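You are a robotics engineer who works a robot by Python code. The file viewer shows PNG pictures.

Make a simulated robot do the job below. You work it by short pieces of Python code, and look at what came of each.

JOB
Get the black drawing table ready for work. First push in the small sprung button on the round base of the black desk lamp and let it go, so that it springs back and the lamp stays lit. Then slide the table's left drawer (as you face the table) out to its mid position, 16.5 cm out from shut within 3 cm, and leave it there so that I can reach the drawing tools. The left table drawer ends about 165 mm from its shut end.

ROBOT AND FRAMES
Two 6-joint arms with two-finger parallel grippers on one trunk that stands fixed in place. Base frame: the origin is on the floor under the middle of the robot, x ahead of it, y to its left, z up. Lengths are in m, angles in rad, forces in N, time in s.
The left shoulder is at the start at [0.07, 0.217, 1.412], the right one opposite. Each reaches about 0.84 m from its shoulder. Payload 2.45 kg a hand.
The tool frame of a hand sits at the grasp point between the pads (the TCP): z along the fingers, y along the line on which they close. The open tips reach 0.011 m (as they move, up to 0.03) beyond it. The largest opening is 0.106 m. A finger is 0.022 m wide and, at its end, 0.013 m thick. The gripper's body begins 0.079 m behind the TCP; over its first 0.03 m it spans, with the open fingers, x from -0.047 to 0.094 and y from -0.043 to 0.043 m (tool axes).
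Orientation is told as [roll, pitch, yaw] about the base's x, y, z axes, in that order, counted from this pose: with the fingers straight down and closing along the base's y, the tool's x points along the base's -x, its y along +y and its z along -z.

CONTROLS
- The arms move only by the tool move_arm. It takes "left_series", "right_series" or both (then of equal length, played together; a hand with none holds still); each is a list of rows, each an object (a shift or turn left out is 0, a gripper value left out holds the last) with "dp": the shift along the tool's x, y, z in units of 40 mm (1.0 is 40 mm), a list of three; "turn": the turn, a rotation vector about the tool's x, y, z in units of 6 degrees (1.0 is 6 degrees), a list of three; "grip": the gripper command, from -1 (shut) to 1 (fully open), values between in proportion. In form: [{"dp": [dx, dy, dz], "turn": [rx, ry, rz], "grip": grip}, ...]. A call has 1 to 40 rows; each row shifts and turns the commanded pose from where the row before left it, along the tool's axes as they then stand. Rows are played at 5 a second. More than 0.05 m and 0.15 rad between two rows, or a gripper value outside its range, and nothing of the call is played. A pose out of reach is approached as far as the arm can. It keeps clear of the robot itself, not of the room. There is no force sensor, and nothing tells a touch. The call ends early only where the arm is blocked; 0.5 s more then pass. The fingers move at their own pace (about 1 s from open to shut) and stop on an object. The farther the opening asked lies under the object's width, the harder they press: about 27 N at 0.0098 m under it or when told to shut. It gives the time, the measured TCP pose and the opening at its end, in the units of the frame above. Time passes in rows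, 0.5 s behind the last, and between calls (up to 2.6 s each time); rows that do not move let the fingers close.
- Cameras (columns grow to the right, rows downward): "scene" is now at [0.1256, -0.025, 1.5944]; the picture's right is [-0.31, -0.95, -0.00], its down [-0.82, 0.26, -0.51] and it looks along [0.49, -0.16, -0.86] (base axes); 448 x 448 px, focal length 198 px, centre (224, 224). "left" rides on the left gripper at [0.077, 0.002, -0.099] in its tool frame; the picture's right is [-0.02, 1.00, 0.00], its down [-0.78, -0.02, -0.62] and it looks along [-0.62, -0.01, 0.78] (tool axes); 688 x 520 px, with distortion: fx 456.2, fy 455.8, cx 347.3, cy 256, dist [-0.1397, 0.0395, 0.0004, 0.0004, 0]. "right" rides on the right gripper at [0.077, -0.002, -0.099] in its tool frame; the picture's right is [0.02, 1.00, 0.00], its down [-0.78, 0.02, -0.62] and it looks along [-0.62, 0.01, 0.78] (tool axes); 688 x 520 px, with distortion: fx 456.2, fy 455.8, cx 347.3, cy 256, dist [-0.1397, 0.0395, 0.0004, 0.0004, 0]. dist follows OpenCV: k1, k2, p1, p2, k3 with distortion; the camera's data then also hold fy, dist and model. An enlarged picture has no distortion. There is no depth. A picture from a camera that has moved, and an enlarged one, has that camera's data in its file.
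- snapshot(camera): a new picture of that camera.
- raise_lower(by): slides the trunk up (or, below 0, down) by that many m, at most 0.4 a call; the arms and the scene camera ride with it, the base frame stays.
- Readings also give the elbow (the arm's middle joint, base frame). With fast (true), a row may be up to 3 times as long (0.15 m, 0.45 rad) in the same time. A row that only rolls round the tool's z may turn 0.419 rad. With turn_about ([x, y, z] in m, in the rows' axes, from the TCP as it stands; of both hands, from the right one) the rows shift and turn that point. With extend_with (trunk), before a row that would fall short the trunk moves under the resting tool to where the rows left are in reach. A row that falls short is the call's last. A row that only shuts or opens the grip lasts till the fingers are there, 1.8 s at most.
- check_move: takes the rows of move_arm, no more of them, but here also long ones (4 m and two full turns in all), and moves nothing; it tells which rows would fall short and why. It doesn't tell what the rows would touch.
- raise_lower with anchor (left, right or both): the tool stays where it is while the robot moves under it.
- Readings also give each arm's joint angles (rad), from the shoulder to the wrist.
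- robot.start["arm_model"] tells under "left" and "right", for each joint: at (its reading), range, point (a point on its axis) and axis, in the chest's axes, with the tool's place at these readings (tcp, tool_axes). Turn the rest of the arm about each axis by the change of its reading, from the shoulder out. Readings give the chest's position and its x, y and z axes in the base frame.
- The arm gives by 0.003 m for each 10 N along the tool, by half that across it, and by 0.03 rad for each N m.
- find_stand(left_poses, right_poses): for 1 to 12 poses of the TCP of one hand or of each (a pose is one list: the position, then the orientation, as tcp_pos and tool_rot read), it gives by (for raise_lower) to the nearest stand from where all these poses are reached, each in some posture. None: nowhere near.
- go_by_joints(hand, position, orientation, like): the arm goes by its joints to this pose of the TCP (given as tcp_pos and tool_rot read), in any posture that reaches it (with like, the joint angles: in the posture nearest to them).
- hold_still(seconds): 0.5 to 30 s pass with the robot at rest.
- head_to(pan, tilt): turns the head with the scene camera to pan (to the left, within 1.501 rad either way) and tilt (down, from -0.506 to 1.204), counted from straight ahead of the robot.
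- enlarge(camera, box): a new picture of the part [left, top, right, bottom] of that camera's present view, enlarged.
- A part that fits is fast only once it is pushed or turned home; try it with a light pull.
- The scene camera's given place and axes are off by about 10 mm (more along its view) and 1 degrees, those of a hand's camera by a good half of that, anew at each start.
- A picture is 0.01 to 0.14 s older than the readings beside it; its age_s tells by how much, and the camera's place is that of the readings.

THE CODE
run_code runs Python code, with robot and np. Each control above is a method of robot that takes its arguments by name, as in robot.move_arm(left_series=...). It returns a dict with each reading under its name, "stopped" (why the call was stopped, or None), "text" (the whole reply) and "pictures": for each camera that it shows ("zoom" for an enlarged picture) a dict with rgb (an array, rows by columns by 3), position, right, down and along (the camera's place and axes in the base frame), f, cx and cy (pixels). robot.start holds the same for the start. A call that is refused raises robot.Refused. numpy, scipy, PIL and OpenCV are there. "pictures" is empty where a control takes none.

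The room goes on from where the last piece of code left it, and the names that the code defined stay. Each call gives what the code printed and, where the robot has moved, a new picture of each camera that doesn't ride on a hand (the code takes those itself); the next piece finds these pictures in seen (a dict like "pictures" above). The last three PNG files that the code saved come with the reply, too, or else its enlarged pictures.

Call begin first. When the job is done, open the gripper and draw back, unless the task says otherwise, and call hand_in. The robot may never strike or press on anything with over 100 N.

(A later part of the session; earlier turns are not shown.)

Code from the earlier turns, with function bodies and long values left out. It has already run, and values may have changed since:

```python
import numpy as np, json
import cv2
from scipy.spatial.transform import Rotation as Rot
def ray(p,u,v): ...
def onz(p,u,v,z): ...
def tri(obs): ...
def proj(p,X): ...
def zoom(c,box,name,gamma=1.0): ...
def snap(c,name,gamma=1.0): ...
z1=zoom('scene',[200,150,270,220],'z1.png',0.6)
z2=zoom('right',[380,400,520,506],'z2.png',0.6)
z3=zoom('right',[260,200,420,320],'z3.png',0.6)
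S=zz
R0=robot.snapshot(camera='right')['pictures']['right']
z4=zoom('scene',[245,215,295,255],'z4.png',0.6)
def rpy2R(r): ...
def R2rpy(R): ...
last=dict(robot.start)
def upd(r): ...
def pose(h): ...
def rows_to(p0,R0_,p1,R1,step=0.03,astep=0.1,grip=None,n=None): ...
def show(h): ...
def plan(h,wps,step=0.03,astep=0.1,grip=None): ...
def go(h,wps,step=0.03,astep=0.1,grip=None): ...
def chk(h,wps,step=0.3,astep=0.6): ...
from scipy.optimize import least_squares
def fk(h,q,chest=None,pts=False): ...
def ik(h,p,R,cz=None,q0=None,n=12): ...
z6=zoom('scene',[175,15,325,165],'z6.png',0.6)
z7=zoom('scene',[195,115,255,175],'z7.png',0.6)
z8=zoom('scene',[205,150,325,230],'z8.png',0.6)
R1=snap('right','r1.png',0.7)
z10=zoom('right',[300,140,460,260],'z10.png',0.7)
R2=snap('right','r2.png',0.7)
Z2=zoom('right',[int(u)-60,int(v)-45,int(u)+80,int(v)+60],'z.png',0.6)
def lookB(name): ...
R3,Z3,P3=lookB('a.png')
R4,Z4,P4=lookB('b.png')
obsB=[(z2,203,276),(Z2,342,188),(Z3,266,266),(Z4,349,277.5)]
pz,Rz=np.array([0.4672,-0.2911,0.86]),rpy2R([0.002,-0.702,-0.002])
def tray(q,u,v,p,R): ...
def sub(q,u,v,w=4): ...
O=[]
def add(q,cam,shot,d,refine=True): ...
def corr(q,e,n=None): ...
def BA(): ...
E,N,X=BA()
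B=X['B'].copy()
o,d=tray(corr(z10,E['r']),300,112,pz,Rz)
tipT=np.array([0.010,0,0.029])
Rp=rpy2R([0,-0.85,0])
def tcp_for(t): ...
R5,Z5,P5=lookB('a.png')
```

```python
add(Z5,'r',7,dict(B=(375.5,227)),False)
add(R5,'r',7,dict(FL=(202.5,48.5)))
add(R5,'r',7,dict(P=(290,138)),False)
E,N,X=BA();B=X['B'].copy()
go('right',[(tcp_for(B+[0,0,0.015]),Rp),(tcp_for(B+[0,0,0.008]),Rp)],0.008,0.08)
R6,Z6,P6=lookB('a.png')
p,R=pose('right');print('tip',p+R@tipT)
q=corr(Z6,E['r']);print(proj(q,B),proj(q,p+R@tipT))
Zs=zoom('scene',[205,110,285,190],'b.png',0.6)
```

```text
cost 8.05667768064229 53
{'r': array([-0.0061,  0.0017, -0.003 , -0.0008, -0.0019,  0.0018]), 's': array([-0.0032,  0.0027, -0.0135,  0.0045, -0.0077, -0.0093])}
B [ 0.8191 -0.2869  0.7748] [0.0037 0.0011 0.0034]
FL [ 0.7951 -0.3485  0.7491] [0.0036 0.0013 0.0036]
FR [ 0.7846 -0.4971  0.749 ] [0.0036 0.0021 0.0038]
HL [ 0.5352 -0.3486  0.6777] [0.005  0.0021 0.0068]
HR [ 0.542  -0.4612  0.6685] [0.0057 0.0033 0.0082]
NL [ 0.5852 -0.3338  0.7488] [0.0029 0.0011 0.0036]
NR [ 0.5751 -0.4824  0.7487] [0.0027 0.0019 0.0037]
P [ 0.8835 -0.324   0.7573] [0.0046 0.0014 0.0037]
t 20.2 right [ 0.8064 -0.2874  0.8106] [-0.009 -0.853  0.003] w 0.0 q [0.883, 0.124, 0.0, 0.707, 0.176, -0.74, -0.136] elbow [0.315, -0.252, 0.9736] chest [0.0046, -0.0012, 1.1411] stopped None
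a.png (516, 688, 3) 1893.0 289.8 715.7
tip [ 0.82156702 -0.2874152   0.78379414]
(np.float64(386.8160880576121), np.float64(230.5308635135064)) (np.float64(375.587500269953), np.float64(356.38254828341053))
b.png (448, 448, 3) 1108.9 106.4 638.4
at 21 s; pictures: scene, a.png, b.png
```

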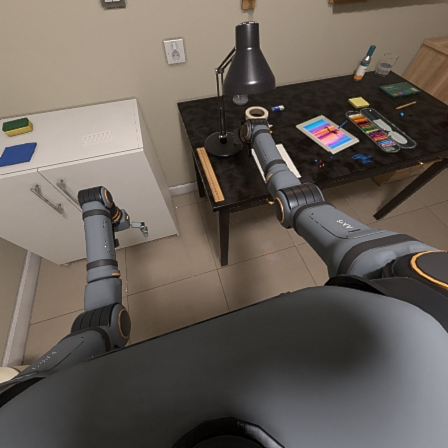

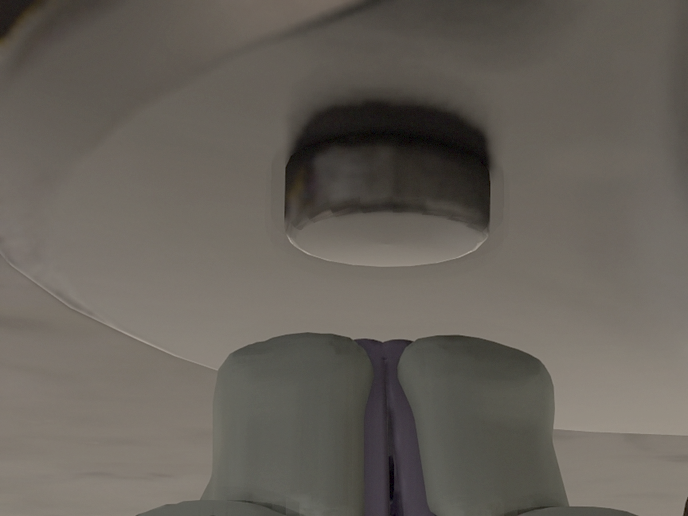

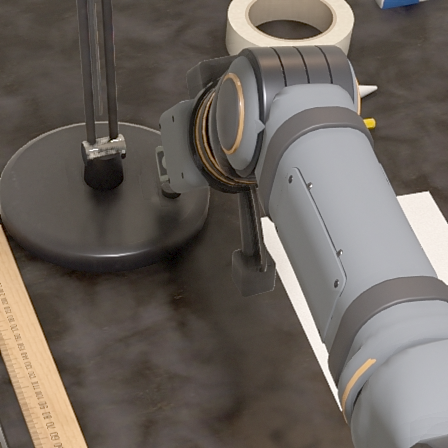

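```python
def rel(h,d,n=1,grip=None,hold=0):
    p,R=pose(h);row={'dp':(R.T@np.array(d,float)/n/0.04).tolist()}
    if grip is not None:row['grip']=grip
    r=upd(robot.move_arm(**{h+'_series':[row]*n+[{'dp':[0,0,0]}]*hold}));show(h);return r
rel('right',[0,0,-0.0065],3,hold=1)
Z7=zoom('right',[290,90,450,210],'a.png',0.6)
p,R=pose('right');print('tip',p+R@tipT)
```

```text
t 21.7 right [ 0.8045 -0.2878  0.8046] [-0.009 -0.853  0.003] w 0.0 q [0.881, 0.124, 0.0, 0.693, 0.178, -0.726, -0.14] elbow [0.317, -0.254, 0.9759] chest [0.0046, -0.0012, 1.1411] stopped None
a.png (516, 688, 3) 1891.5 246.8 707.1
tip [ 0.81976702 -0.2880152   0.77799414]
at 22 s; pictures: scene, a.png
```

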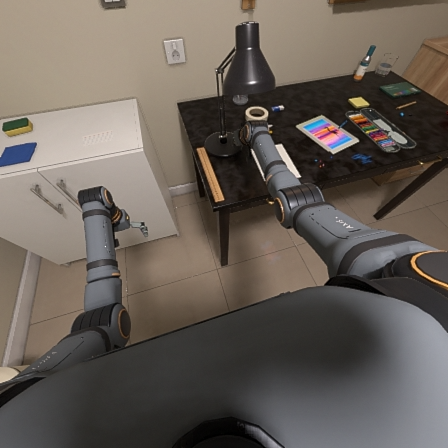

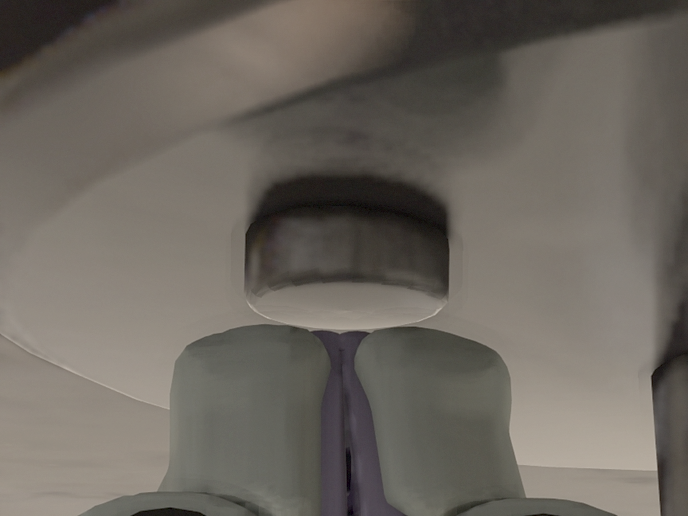

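```python
rel('right',[0,0,-0.006],3,hold=1)
Z8=zoom('right',[290,90,450,210],'a.png',0.6)
p,R=pose('right');print('tip',p+R@tipT)
```

```text
t 22.6 right [ 0.8053 -0.288   0.7985] [-0.006 -0.856  0.004] w 0.0 q [0.887, 0.122, 0.0, 0.665, 0.183, -0.7, -0.147] elbow [0.3183, -0.2541, 0.9777] chest [0.0044, 0.0007, 1.1406] stopped None
a.png (516, 688, 3) 1891.5 246.8 707.1
tip [ 0.82064712 -0.28811261  0.77193963]
at 23 s; pictures: scene, a.png
```

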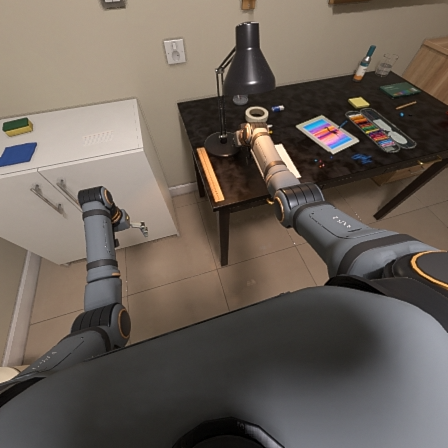

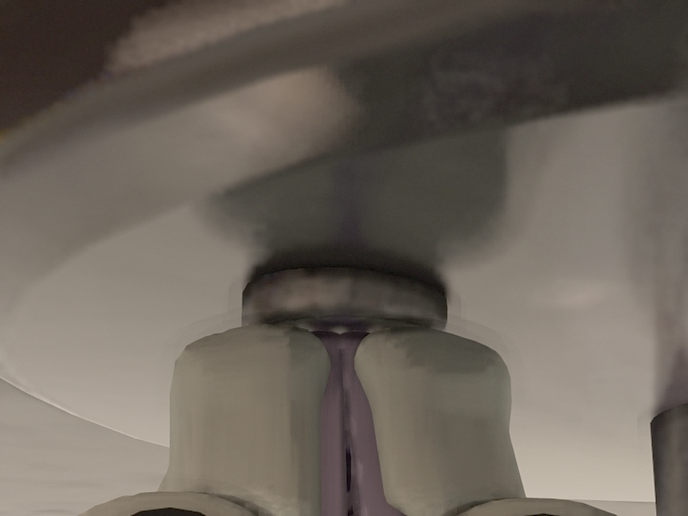

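```python
rel('right',[0,0,0.018],3,hold=1)
Z9=zoom('right',[290,60,450,180],'a.png',0.6)
go('right',[([0.74,-0.29,0.83],Rp),([0.56,-0.29,0.86],Rp)],0.025,0.08)
Zs=zoom('scene',[175,15,345,185],'b.png',0.8)
```

```text
t 23.6 right [ 0.8046 -0.2883  0.8145] [-0.009 -0.854  0.003] w 0.0 q [0.88, 0.126, 0.0, 0.73, 0.175, -0.761, -0.133] elbow [0.3171, -0.2548, 0.9761] chest [0.0047, 0.0003, 1.1405] stopped None
a.png (516, 688, 3) 1861.1 247.8 827.6
t 26.3 right [ 0.5601 -0.29    0.8609] [ 0.002 -0.851  0.002] w 0.0 q [0.016, 0.482, 0.0, 2.107, 0.339, -1.227, 0.251] elbow [0.1028, -0.3557, 0.8777] chest [0.004, -0.0014, 1.1411] stopped None
b.png (448, 448, 3) 521.9 129.1 550.8
at 26 s; pictures: scene, a.png, b.png
```

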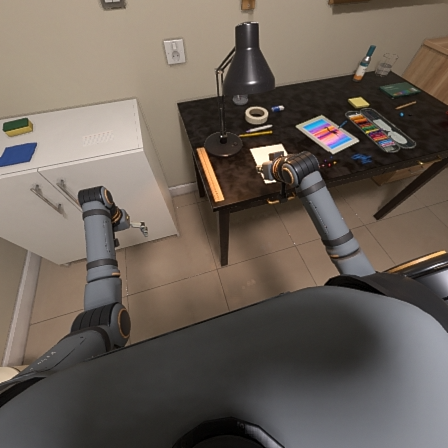

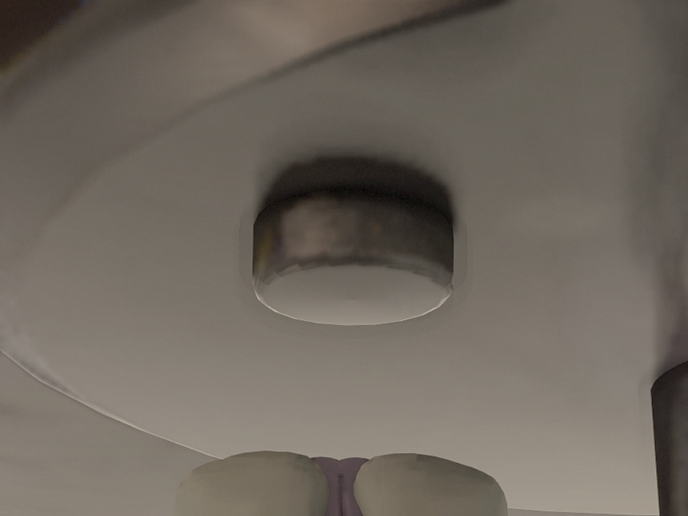

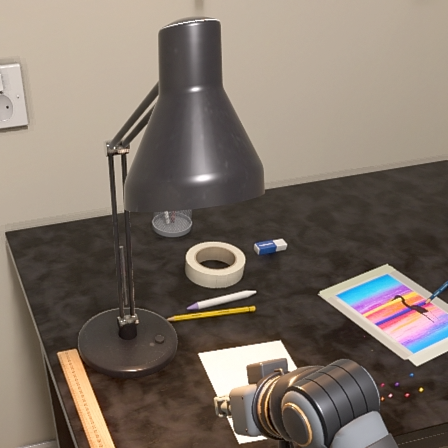

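```python
for u in [(200,285),(370,286),(540,288)]: print('edge',onz(corr(R0,E['r']),*u,0.749))
for u in [(100,54),(350,49),(600,55)]: print('edge',onz(corr(R1,E['r']),*u,0.749))
def Rh(side,pitch=0.0,yaw=0.0):
    z=np.array([1.,0,0]);x=np.array([0,side,0.]);R=np.array([x,np.cross(z,x),z]).T
    return Rot.from_euler('yz',[pitch,yaw]).as_matrix()@R
for cz in [1.14,1.05,0.98]:
  for pit in [0.0,0.2]:
    for x in [0.54,0.45,0.37,0.31]:
        print(cz,pit,x,[np.round(s,2).tolist() for s in ik('right',np.array([x,-0.405,0.675]),Rh(1,pit),cz,q0=[0,.5,0,1.5,.5,-.3,1.2],n=3)])
```

```text
edge [ 0.5286373  -0.53342844  0.749     ]
edge [ 0.52638362 -0.3703957   0.749     ]
edge [ 0.52684757 -0.20355296  0.749     ]
edge [ 0.53061255 -0.42109644  0.749     ]
edge [ 0.52967543 -0.29685379  0.749     ]
edge [ 0.524725   -0.17435286  0.749     ]
1.14 0.0 0.54 [[-0.11, 0.41, 0.0, 1.08, 0.08, 0.59, 1.91]]
1.14 0.0 0.45 [[-0.41, 0.48, 0.0, 1.31, 0.31, 0.65, 1.77], [-0.41, 0.48, 0.0, 1.31, -2.84, -0.65, -1.37]]
1.14 0.0 0.37 [[-0.64, 0.53, 0.0, 1.42, 0.44, 0.77, 1.68], [-0.64, 0.53, 0.0, 1.42, -2.7, -0.77, -1.46]]
1.14 0.0 0.31 [[-0.79, 0.54, 0.0, 1.45, 0.49, 0.89, 1.65], [-0.79, 0.54, 0.0, 1.45, -2.65, -0.89, -1.49]]
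1.14 0.2 0.54 [[-0.19, 0.48, 0.0, 1.3, -0.01, 0.26, 2.06]]
1.14 0.2 0.45 [[-0.5, 0.58, 0.0, 1.51, 0.49, 0.35, 1.66], [-0.5, 0.58, 0.0, 1.51, -2.65, -0.35, -1.48]]
1.14 0.2 0.37 [[-0.76, 0.65, 0.0, 1.62, 0.7, 0.52, 1.51], [-0.76, 0.65, 0.0, 1.62, -2.44, -0.52, -1.63]]
1.14 0.2 0.31 [[-0.92, 0.68, 0.0, 1.66, 0.75, 0.66, 1.48], [-0.92, 0.68, 0.0, 1.66, -2.4, -0.66, -1.66]]
1.05 0.0 0.54 [[-0.29, 0.58, 0.0, 1.52, 0.5, 0.34, 1.65], [-0.29, 0.58, 0.0, 1.52, -2.64, -0.34, -1.49]]
1.05 0.0 0.45 [[-0.63, 0.74, 0.0, 1.72, 0.9, 0.53, 1.38], [-0.63, 0.74, 0.0, 1.72, -2.24, -0.53, -1.76]]
1.05 0.0 0.37 [[-0.92, 0.86, 0.0, 1.82, 1.04, 0.78, 1.3], [-0.92, 0.86, 0.0, 1.82, -2.1, -0.78, -1.84]]
1.05 0.0 0.31 [[-1.12, 0.91, 0.0, 1.85, 1.05, 0.96, 1.3], [-1.12, 0.92, 0.0, 1.85, -2.09, -0.96, -1.84]]
1.05 0.2 0.54 [[-0.34, 0.69, 0.0, 1.67, 1.46, 0.09, 0.8], [-0.34, 0.69, 0.0, 1.67, -1.68, -0.09, -2.34]]
1.05 0.2 0.45 [[-0.73, 0.95, 0.0, 1.87, 1.49, 0.43, 0.96], [-0.73, 0.95, 0.0, 1.87, -1.65, -0.43, -2.18]]
1.05 0.2 0.37 [[-1.13, 1.25, 0.0, 1.97, 1.57, 0.86, 1.06], [-1.13, 1.25, 0.0, 1.97, -1.57, -0.86, -2.08]]
1.05 0.2 0.31 []
0.98 0.0 0.54 [[-0.4, 0.8, 0.0, 1.77, 1.28, 0.3, 1.06], [-0.4, 0.8, 0.0, 1.77, -1.86, -0.3, -2.08]]
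0.98 0.0 0.45 [[-0.88, 1.21, 0.0, 1.96, 1.56, 0.8, 1.05], [-0.87, 1.21, 0.0, 1.96, -1.58, -0.8, -2.09]]
0.98 0.0 0.37 []
0.98 0.0 0.31 []
0.98 0.2 0.54 [[-0.45, 0.99, 0.0, 1.89, 2.26, 0.27, 0.26], [-0.45, 0.99, 0.0, 1.89, -0.88, -0.27, -2.88]]
0.98 0.2 0.45 []
0.98 0.2 0.37 []
0.98 0.2 0.31 []
at 26 s; pictures: none, as the robot has not moved
```

```python
Rg=Rh(1,0.1)
W=[([0.47,-0.29,0.84],[0,-0.75,0]),([0.42,-0.30,0.76],[0,-0.75,0]),([0.41,-0.33,0.71],[0,-1.05,0]),([0.42,-0.405,0.68],Rg)]
rows=plan('right',W,0.03,0.12);print(len(rows))
print(robot.check_move(right_series=rows)['text'])
q=last['right_joint angles'];p,R=pose('right')
for row in rows:
    p=p+R@np.array(row['dp'])*.04;R=R@Rot.from_rotvec(np.array(row['turn'])*np.radians(6)).as_matrix()
    s=ik('right',p,R,q0=q,n=1)
    if s:q=s[0]
    print(np.round(p,3),np.round(q,2) if s else None)
```

```text
25
right hand would fall short: row 17, 18, 19, 20, 21, 22, 23, 24, 25 (row 17: joint 6 at its end (1 is at the shoulder); short by 0.005 m and 0.087 rad; another posture of the arm reaches the last pose; with extend_with the robot looks for a place from which the rows are in reach)
[ 0.538 -0.29   0.856] [-0.05  0.54  0.    2.16  0.36 -1.23  0.31]
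[ 0.515 -0.29   0.85 ] [-0.13  0.62  0.    2.22  0.38 -1.22  0.39]
[ 0.493 -0.29   0.845] [-0.21  0.73  0.    2.28  0.41 -1.2   0.49]
[ 0.47 -0.29  0.84] [-0.3   0.87  0.    2.34  0.43 -1.15  0.62]
[ 0.457 -0.292  0.82 ] [-0.39  0.91  0.    2.33  0.38 -1.07  0.67]
[ 0.445 -0.295  0.8  ] [-0.47  0.92  0.    2.32  0.33 -1.    0.71]
[ 0.432 -0.298  0.78 ] [-0.54  0.91  0.    2.31  0.27 -0.93  0.72]
[ 0.42 -0.3   0.76] [-0.6   0.88  0.    2.29  0.22 -0.87  0.72]
[ 0.417 -0.31   0.743] [-0.68  0.85  0.    2.23  0.04 -0.68  0.81]
[ 0.413 -0.32   0.727] [-0.73  0.78  0.    2.15 -0.16 -0.5   0.91]
[ 0.41 -0.33  0.71] [-0.74  0.69  0.    2.04 -0.45 -0.33  1.1 ]
[ 0.411 -0.335  0.708] [-0.75  0.72  0.    2.01 -0.57 -0.27  1.36]
[ 0.411 -0.341  0.706] [-0.75  0.73  0.    1.97 -0.76 -0.22  1.68]
[ 0.412 -0.346  0.704] [-0.74  0.74  0.    1.93 -1.03 -0.19  2.07]
[ 0.413 -0.351  0.701] [-0.74  0.74  0.    1.89 -1.4  -0.17  2.55]
[ 0.414 -0.357  0.699] [-0.73  0.73  0.    1.86 -1.75 -0.17  3.  ]
[ 0.414 -0.362  0.697] None
[ 0.415 -0.367  0.695] None
[ 0.416 -0.373  0.693] None
[ 0.416 -0.378  0.691] None
[ 0.417 -0.384  0.689] None
[ 0.418 -0.389  0.686] None
[ 0.419 -0.394  0.684] None
[ 0.419 -0.4    0.682] None
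[ 0.42  -0.405  0.68 ] None
at 26 s; pictures: scene
```

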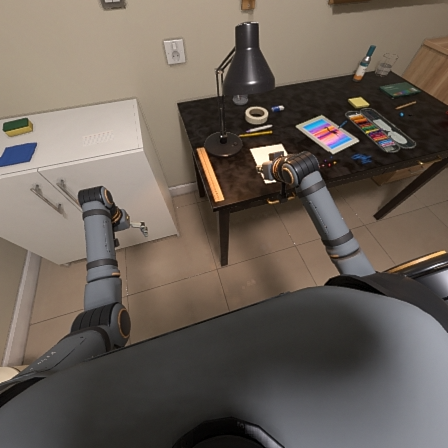

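```python
qa=ik('right',np.array([0.40,-0.30,0.74]),[0,-0.75,0],q0=[-0.6,0.88,0,2.29,0.22,-0.87,0.72],n=1)[0]
qb=ik('right',np.array([0.40,-0.405,0.68]),Rg,q0=[-0.55,0.55,0,1.45,0.45,0.55,1.7],n=1)[0]
print(qa,qb)
for t in np.linspace(0,1,8):
    p,R=fk('right',qa+(qb-qa)*t);print(np.round(p,3),np.round(p+R[:,2]*.03,3),np.round(p+R@[.09,0,-.1],3))
print(R2rpy(Rg))
go('right',[([0.47,-0.29,0.845],[0,-0.75,0]),([0.43,-0.295,0.80],[0,-0.75,0]),([0.40,-0.30,0.74],[0,-0.75,0])],0.025,0.08)
R10=snap('right','a.png',0.6)
```

```text
[-0.68423285  0.84771944  0.          2.27654699  0.14248961 -0.80075577
  0.74411116] [-0.62557155  0.5751712   0.          1.51281463  0.52580743  0.57562246
  1.62937356]
[ 0.4  -0.3   0.74] [ 0.42  -0.3    0.718] [ 0.266 -0.3    0.752]
[ 0.411 -0.302  0.722] [ 0.433 -0.3    0.701] [ 0.277 -0.29   0.727]
[ 0.42  -0.308  0.707] [ 0.443 -0.304  0.689] [ 0.288 -0.282  0.709]
[ 0.426 -0.319  0.697] [ 0.451 -0.314  0.681] [ 0.297 -0.278  0.697]
[ 0.428 -0.334  0.689] [ 0.454 -0.329  0.676] [ 0.305 -0.279  0.69 ]
[ 0.425 -0.355  0.684] [ 0.453 -0.35   0.675] [ 0.309 -0.286  0.687]
[ 0.416 -0.379  0.681] [ 0.445 -0.376  0.675] [ 0.308 -0.298  0.688]
[ 0.4   -0.405  0.68 ] [ 0.43  -0.405  0.677] [ 0.3   -0.315  0.69 ]
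[ 1.47079633  0.         -1.57079633]
t 29.5 right [ 0.4    -0.3001  0.7397] [ 0.001 -0.747 -0.005] w 0.0 q [-0.688, 0.853, 0.0, 2.285, 0.136, -0.806, 0.756] elbow [-0.0333, -0.4419, 0.9696] chest [0.0019, -0.0014, 1.1399] stopped None
at 30 s; pictures: scene, a.png
```

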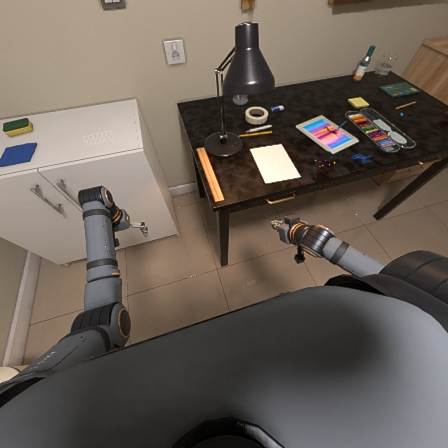

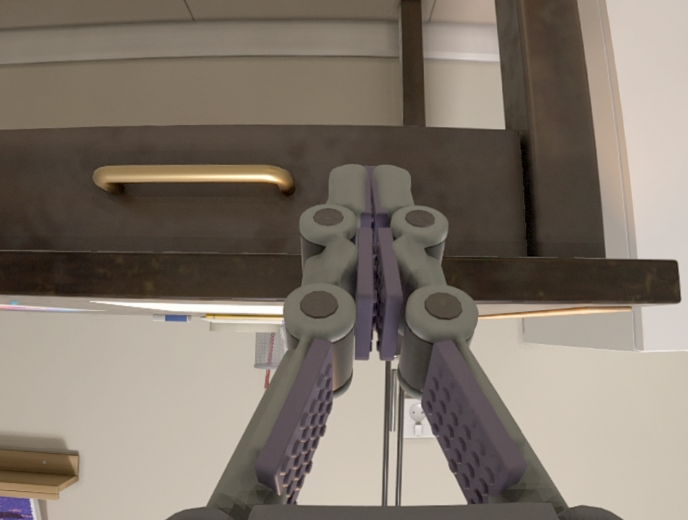

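```python
Z10=zoom('right',[70,100,330,295],'b.png',0.6)
r=upd(robot.go_by_joints(hand='right',position=[0.40,-0.405,0.68],orientation=R2rpy(Rg).tolist(),like=qb.tolist()));show('right')
upd(robot.move_arm(right_series=[{'grip':0.0}]));show('right')
R11=snap('right','a.png',0.6)
```

```text
b.png (516, 688, 3) 1121.3 730.4 413.1
t 31.6 right [ 0.4004 -0.4053  0.681 ] [ 1.469e+00  1.000e-03 -1.569e+00] w 0.0 q [-0.632, 0.583, 0.0, 1.524, 0.536, 0.572, 1.621] elbow [-0.0524, -0.3804, 0.922] chest [0.0017, -0.0015, 1.1399] stopped None
t 32.6 right [ 0.4003 -0.4059  0.6807] [ 1.47   0.003 -1.571] w 0.0534 q [-0.634, 0.583, 0.0, 1.524, 0.539, 0.574, 1.621] elbow [-0.0506, -0.3835, 0.9201] chest [0.0016, -0.0015, 1.1399] stopped None
at 33 s; pictures: scene, b.png, a.png
```

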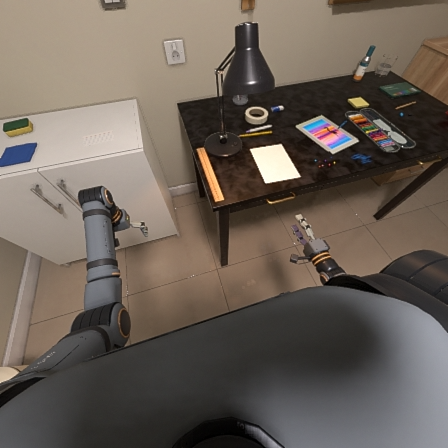

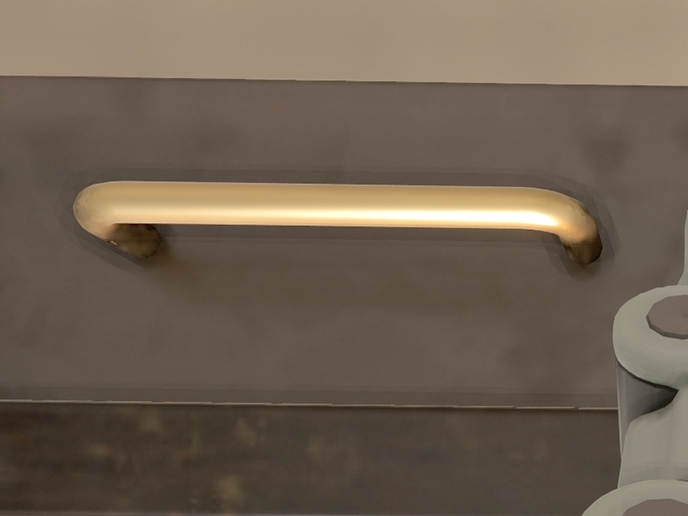

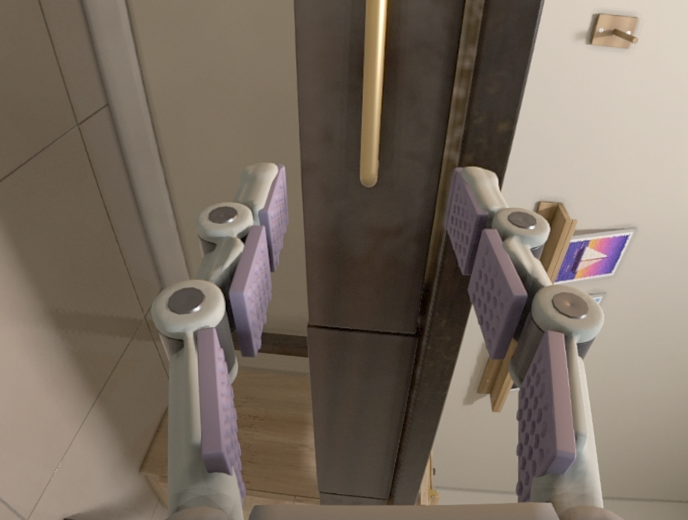

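```python
def cr(q):return corr(q,E['r'])
def plane(q,a,b):
    o,d1=ray(q,*a);_,d2=ray(q,*b);n=np.cross(d1,d2);n/=np.linalg.norm(n);return n,n@o
def line_at(pl,y):
    A=np.array([[n[0],n[2]] for n,c in pl]);b=np.array([c-n[1]*y for n,c in pl])
    s=np.linalg.lstsq(A,b,rcond=None)[0];return np.round([s[0],y,s[1]],4),np.round(A@s-b,4)
bar=[plane(cr(z3),(150,192),(500,197)),plane(cr(Z10),(130,202),(520,208)),plane(cr(R11),(376.5,10),(370.5,150)),plane(corr(z8,E['s']),(255,271),(320,254))]
for y in [-0.36,-0.405,-0.45]:print('bar',line_at(bar,y),line_at(bar[:3],y))
bot=[plane(cr(z3),(10,182),(680,191)),plane(cr(Z10),(10,75),(680,86)),plane(cr(R11),(294.5,10),(307,310))]
for y in [-0.36,-0.45]:print('drawer bottom edge',line_at(bot,y))
und=[plane(cr(z3),(10,297),(680,306)),plane(cr(Z10),(10,401),(610,409))]
for y in [-0.36,-0.45]:print('top underside edge',line_at(und,y))
def onx(q,u,v,x):
    o,d=ray(q,u,v);return o+d*(x-o[0])/d[0]
xb=line_at(bar,-0.405)[0][0]
print(onx(cr(z3),74,235,xb+.01),onx(cr(z3),572,240,xb+.01),onx(cr(z3),330,174,xb),onx(cr(z3),330,213,xb))
print(onx(cr(Z10),330,184,xb),onx(cr(Z10),330,227,xb))
```

```text
bar (array([ 0.5374, -0.36  ,  0.6712]), array([ 0.0003, -0.0002, -0.0001,  0.0002])) (array([ 0.5372, -0.36  ,  0.6713]), array([ 0.0001, -0.0003, -0.0002]))
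bar (array([ 0.5374, -0.405 ,  0.6714]), array([ 0.0003, -0.0001, -0.    ,  0.0002])) (array([ 0.537 , -0.405 ,  0.6714]), array([ 0.    , -0.0001, -0.0001]))
bar (array([ 0.5373, -0.45  ,  0.6715]), array([0.0003, 0.0001, 0.0001, 0.0003])) (array([ 0.5369, -0.45  ,  0.6716]), array([-0.,  0.,  0.]))
drawer bottom edge (array([ 0.5697, -0.36  ,  0.624 ]), array([ 0.0001, -0.0002, -0.0001]))
drawer bottom edge (array([ 0.5703, -0.45  ,  0.6236]), array([ 0.0001, -0.0003, -0.0002]))
top underside edge (array([ 0.5301, -0.36  ,  0.722 ]), array([ 0., -0.]))
top underside edge (array([ 0.5302, -0.45  ,  0.7219]), array([-0.,  0.]))
[ 0.5474     -0.46907338  0.67649697] [ 0.5474     -0.34056501  0.67554846] [ 0.5374     -0.4034594   0.66193975] [ 0.5374     -0.40317493  0.67861616]
[ 0.5374     -0.4036955   0.66607226] [ 0.5374     -0.40298531  0.67697975]
at 33 s; pictures: none, as the robot has not moved
```

```python
Hc=np.array([0.5372,-0.405,0.6714])
Gp=Hc-Rg[:,2]*0.009
print(Gp)
chk('right',[(Gp,Rg),(Gp-[0.17,0,0],Rg),(Gp-[0.24,0,0],Rg)],0.03,0.1)
go('right',[(Gp-[0.05,0,0],Rg)],0.02,0.08,grip=-0.28)
upd(robot.hold_still(seconds=0.5));show('right')
R12=snap('right','a.png',0.6)
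print(proj(cr(R12),Hc),proj(cr(R12),Hc+[0,-.05,0]))
```

```text
[ 0.52824496 -0.405       0.6722985 ]
every row is in reach
t 34.0 right [ 0.477  -0.4042  0.6709] [ 1.471 -0.006 -1.571] w 0.0379 q [-0.368, 0.492, 0.0, 1.356, 0.281, 0.468, 1.791] elbow [0.0044, -0.3613, 0.8859] chest [0.0018, -0.0015, 1.1399] stopped None
t 34.5 right [ 0.477  -0.4042  0.6709] [ 1.47  -0.007 -1.569] w 0.0379 q [-0.37, 0.494, 0.0, 1.358, 0.283, 0.466, 1.791] elbow [0.0018, -0.3586, 0.8846] chest [0.002, -0.0015, 1.1399] stopped None
(np.float64(380.42807404310247), np.float64(151.77520737249947)) (np.float64(372.88548293765325), np.float64(253.45169544366203))
at 35 s; pictures: scene, a.png
```

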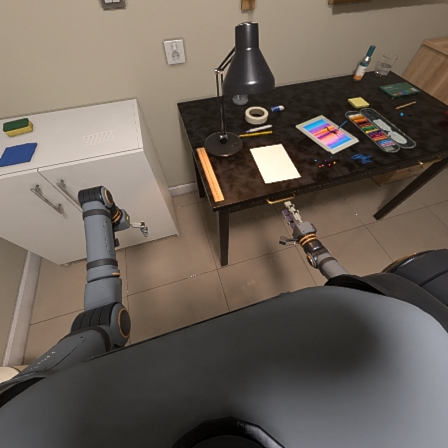

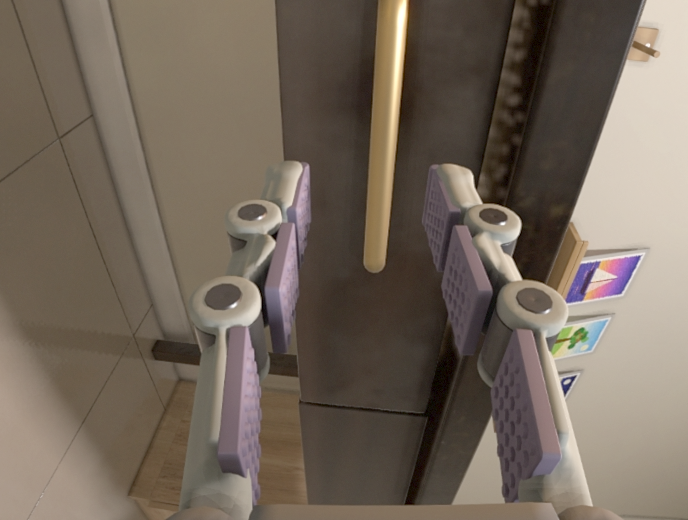

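```python
go('right',[(Gp,Rg)],0.012,0.08)
R13=snap('right','a.png',0.6)
```

```text
t 36.0 right [ 0.5287 -0.4059  0.673 ] [ 1.472  0.004 -1.57 ] w 0.0379 q [-0.197, 0.452, 0.0, 1.232, 0.101, 0.433, 1.93] elbow [0.044, -0.344, 0.8743] chest [0.0029, -0.0019, 1.1415] stopped None
at 36 s; pictures: scene, a.png
```

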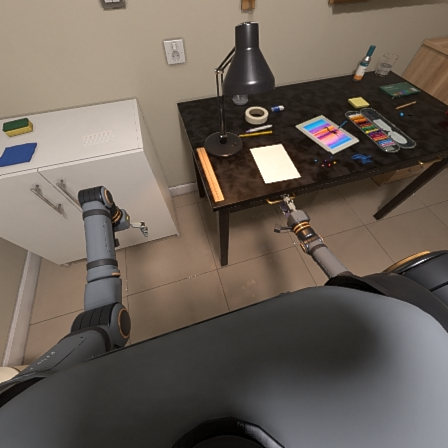

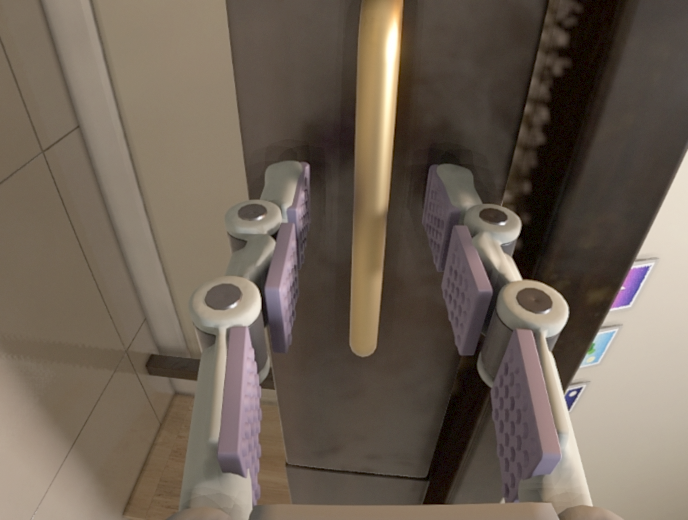

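```python
upd(robot.move_arm(right_series=[{'grip':-1}]));upd(robot.hold_still(seconds=0.5));show('right')
p_start=pose('right')[0]
R14=snap('right','a.png',0.6)
rel('right',[-0.03,0,0],6,hold=1)
R15=snap('right','b.png',0.6)
```

```text
t 37.4 right [ 0.5287 -0.406   0.6729] [ 1.468  0.002 -1.569] w 0.0092 q [-0.197, 0.452, 0.0, 1.234, 0.099, 0.429, 1.93] elbow [0.0448, -0.3471, 0.873] chest [0.0026, -0.0022, 1.1415] stopped None
t 39.1 right [ 0.5011 -0.4046  0.6733] [ 1.47   0.002 -1.57 ] w 0.0092 q [-0.297, 0.478, 0.0, 1.311, 0.215, 0.447, 1.848] elbow [0.0209, -0.3535, 0.8776] chest [0.003, -0.0021, 1.1415] stopped None
at 39 s; pictures: scene, a.png, b.png
```

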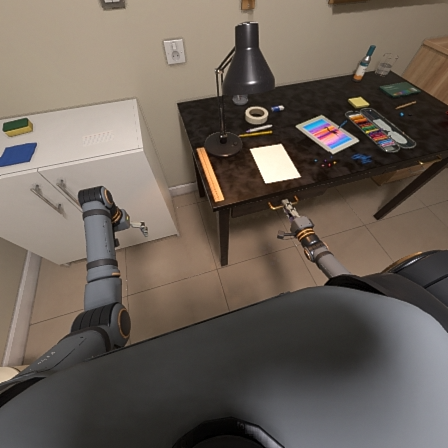

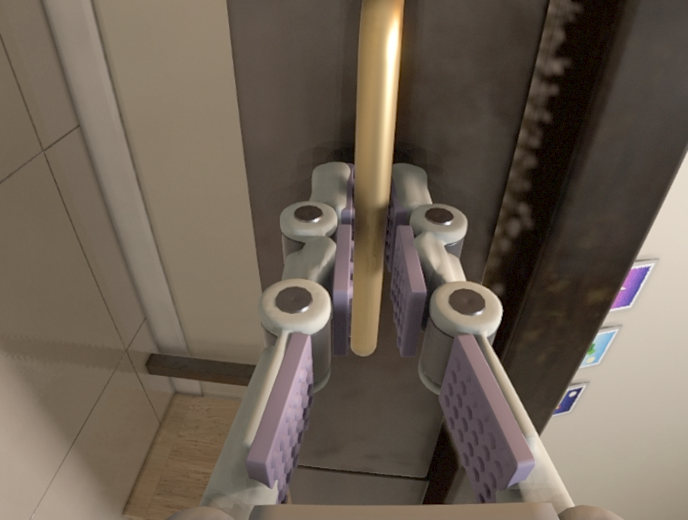

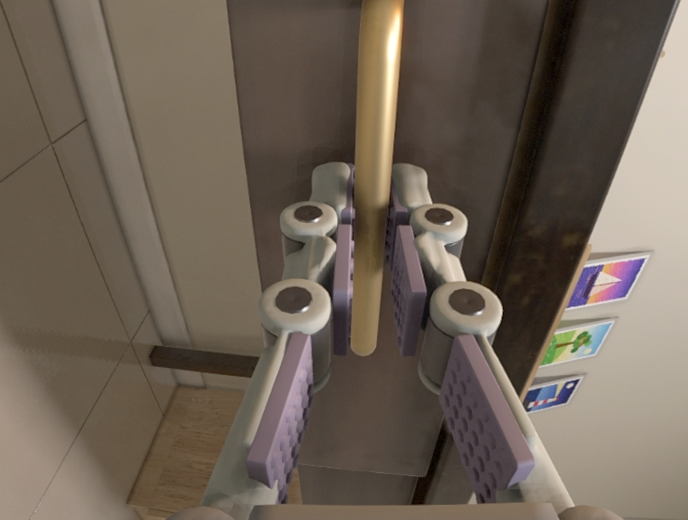

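```python
rel('right',[-0.07,0,0],10,hold=1)
snap('right','a.png',0.6)
p=pose('right')[0];print(p_start-p)
if last['stopped'] is None and last['right_width']>0.007 and abs((p_start-p)[0]-0.098)<0.008:
    rel('right',[-(0.165-(p_start-p)[0]),0,0],12,hold=2)
print(p_start-pose('right')[0])
R16=snap('right','b.png',0.6)
```

```text
t 41.5 right [ 0.4301 -0.4053  0.6731] [ 1.468  0.002 -1.57 ] w 0.0092 q [-0.524, 0.539, 0.0, 1.449, 0.431, 0.534, 1.693] elbow [-0.0326, -0.3687, 0.908] chest [0.0025, -0.002, 1.1415] stopped None
[ 0.0986 -0.0007 -0.0002]
t 44.4 right [ 0.3632 -0.4065  0.6719] [ 1.472e+00  1.000e-03 -1.572e+00] w 0.0092 q [-0.717, 0.581, 0.0, 1.522, 0.55, 0.661, 1.613] elbow [-0.0705, -0.3797, 0.9354] chest [0.0037, -0.0006, 1.1407] stopped None
[0.1655 0.0005 0.001 ]
at 44 s; pictures: scene, a.png, b.png
```

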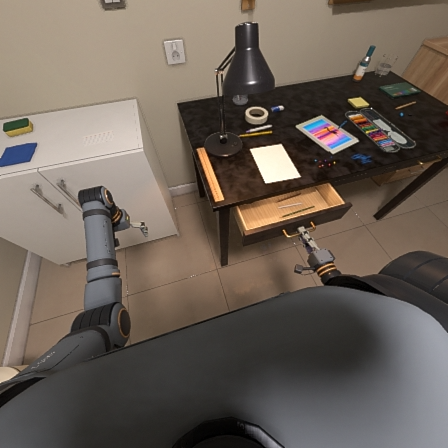

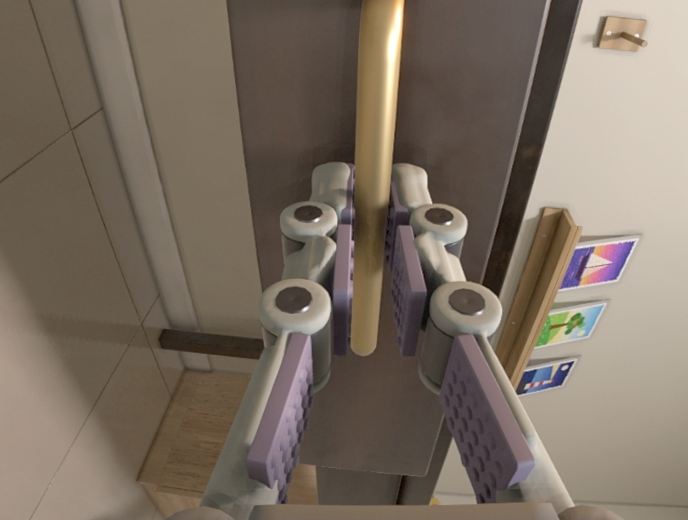

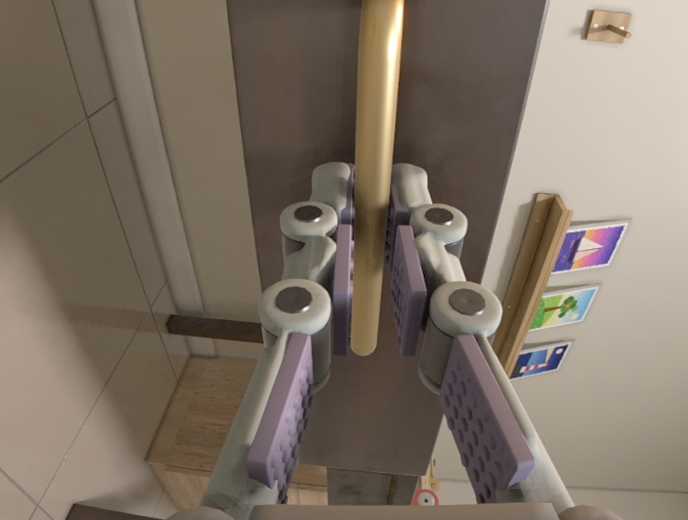

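```python
upd(robot.move_arm(right_series=[{'grip':-0.2}]));upd(robot.hold_still(seconds=0.6));show('right')
p=pose('right')[0]
chk('right',[(p-[0.07,0,0],None),(p-[0.09,0,0],Rh(1,0.25))],0.02,0.08)
rel('right',[-0.07,0,0],7,hold=1)
upd(robot.hold_still(seconds=2))
R17=snap('right','a.png',0.6)
Zs=zoom('scene',[190,120,370,270],'b.png',0.8)
Hn=Hc-[0.165,0,0]
print(proj(cr(R17),Hn),proj(cr(R17),Hn+[0,-.064,0]),proj(corr(Zs,E['s']),Hn+[0,.055,0]),proj(corr(Zs,E['s']),Hn+[0,-.055,0]))
```

```text
t 45.8 right [ 0.3629 -0.4068  0.6717] [ 1.470e+00  1.000e-03 -1.573e+00] w 0.0427 q [-0.719, 0.583, 0.0, 1.524, 0.55, 0.661, 1.614] elbow [-0.0705, -0.3797, 0.9354] chest [0.0035, -0.0008, 1.1407] stopped None
every row is in reach
t 47.7 right [ 0.293  -0.4066  0.6727] [ 1.470e+00  1.000e-03 -1.571e+00] w 0.0427 q [-0.895, 0.6, 0.0, 1.553, 0.593, 0.81, 1.585] elbow [-0.1007, -0.3866, 0.9643] chest [0.0009, -0.0003, 1.1411] stopped None
b.png (448, 448, 3) 492.9 84.6 296.2
(np.float64(379.93909593755905), np.float64(130.01747007062988)) (np.float64(372.4055356169575), np.float64(250.60566095784424)) (np.float64(245.06465925896785), np.float64(328.6222075795746)) (np.float64(309.6134691737078), np.float64(309.77959446355504))
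at 50 s; pictures: scene, a.png, b.png
```

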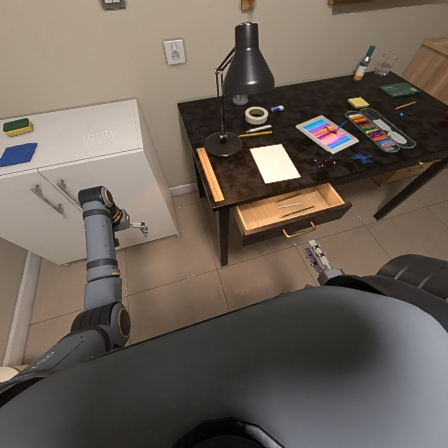

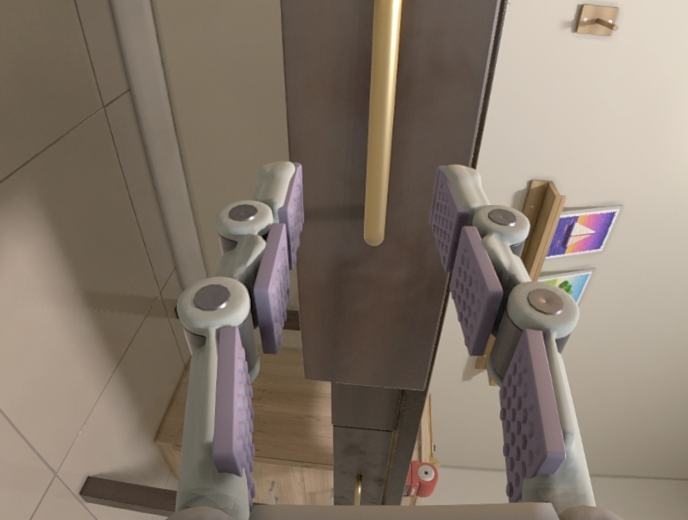

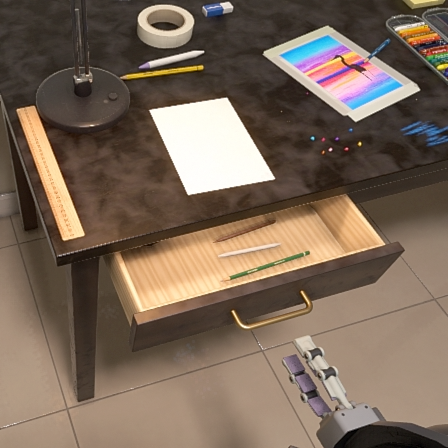

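```python
Wf=[([0.255,-0.405,0.655],Rh(1,0.4))]
r=chk('right',Wf,0.02,0.08)
if 'every row' in r['text']: go('right',Wf,0.015,0.06)
upd(robot.move_arm(right_series=[{'grip':1}]));upd(robot.hold_still(seconds=3));show('right')
Zs=zoom('scene',[190,120,370,270],'b.png',0.8)
print(onz(corr(Zs,E['s']),277,319.5,0.6714))
Zl=zoom('scene',[175,15,325,165],'a.png',0.6)
print('ruler rgb now / before',Zl['rgb'][425:445,88:96].mean((0,1)),z6['rgb'][425:445,88:96].mean((0,1)))
```

```text
every row is in reach
t 51.2 right [ 0.2541 -0.4032  0.6542] [ 1.171  0.005 -1.569] w 0.0427 q [-1.112, 0.771, 0.0, 1.754, 0.948, 0.593, 1.347] elbow [-0.1062, -0.4244, 1.021] chest [0.001, -0.0005, 1.1411] stopped None
t 55.3 right [ 0.2542 -0.4032  0.6553] [ 1.168  0.004 -1.57 ] w 0.1054 q [-1.115, 0.775, 0.0, 1.758, 0.958, 0.592, 1.34] elbow [-0.1076, -0.4251, 1.0221] chest [0.001, -0.0004, 1.1411] stopped None
b.png (448, 448, 3) 492.9 84.6 296.2
[ 0.37181217 -0.40367156  0.6714    ]
a.png (448, 448, 3) 591.4 146.3 624.2
ruler rgb now / before [250.0125  191.58125 125.05625] [203.525   152.71875 101.63125]
at 55 s; pictures: scene, b.png, a.png
```

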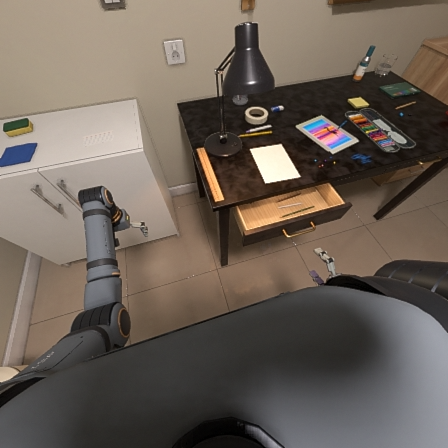

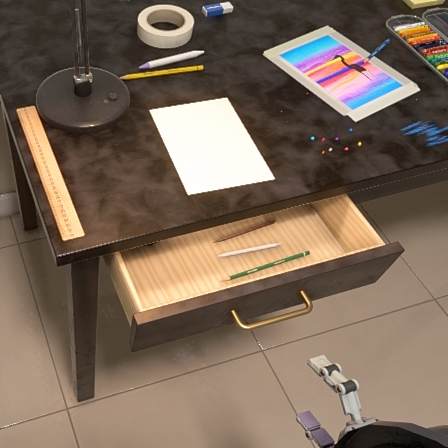

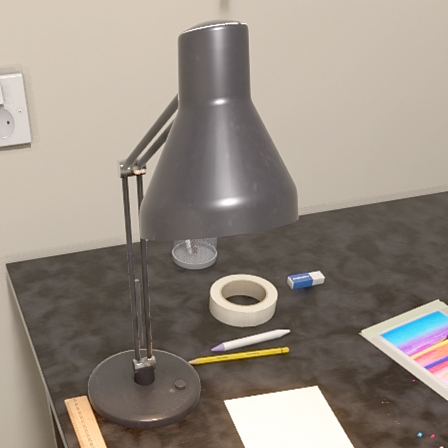

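Request:
hand_in()

```text
Handed in.
```

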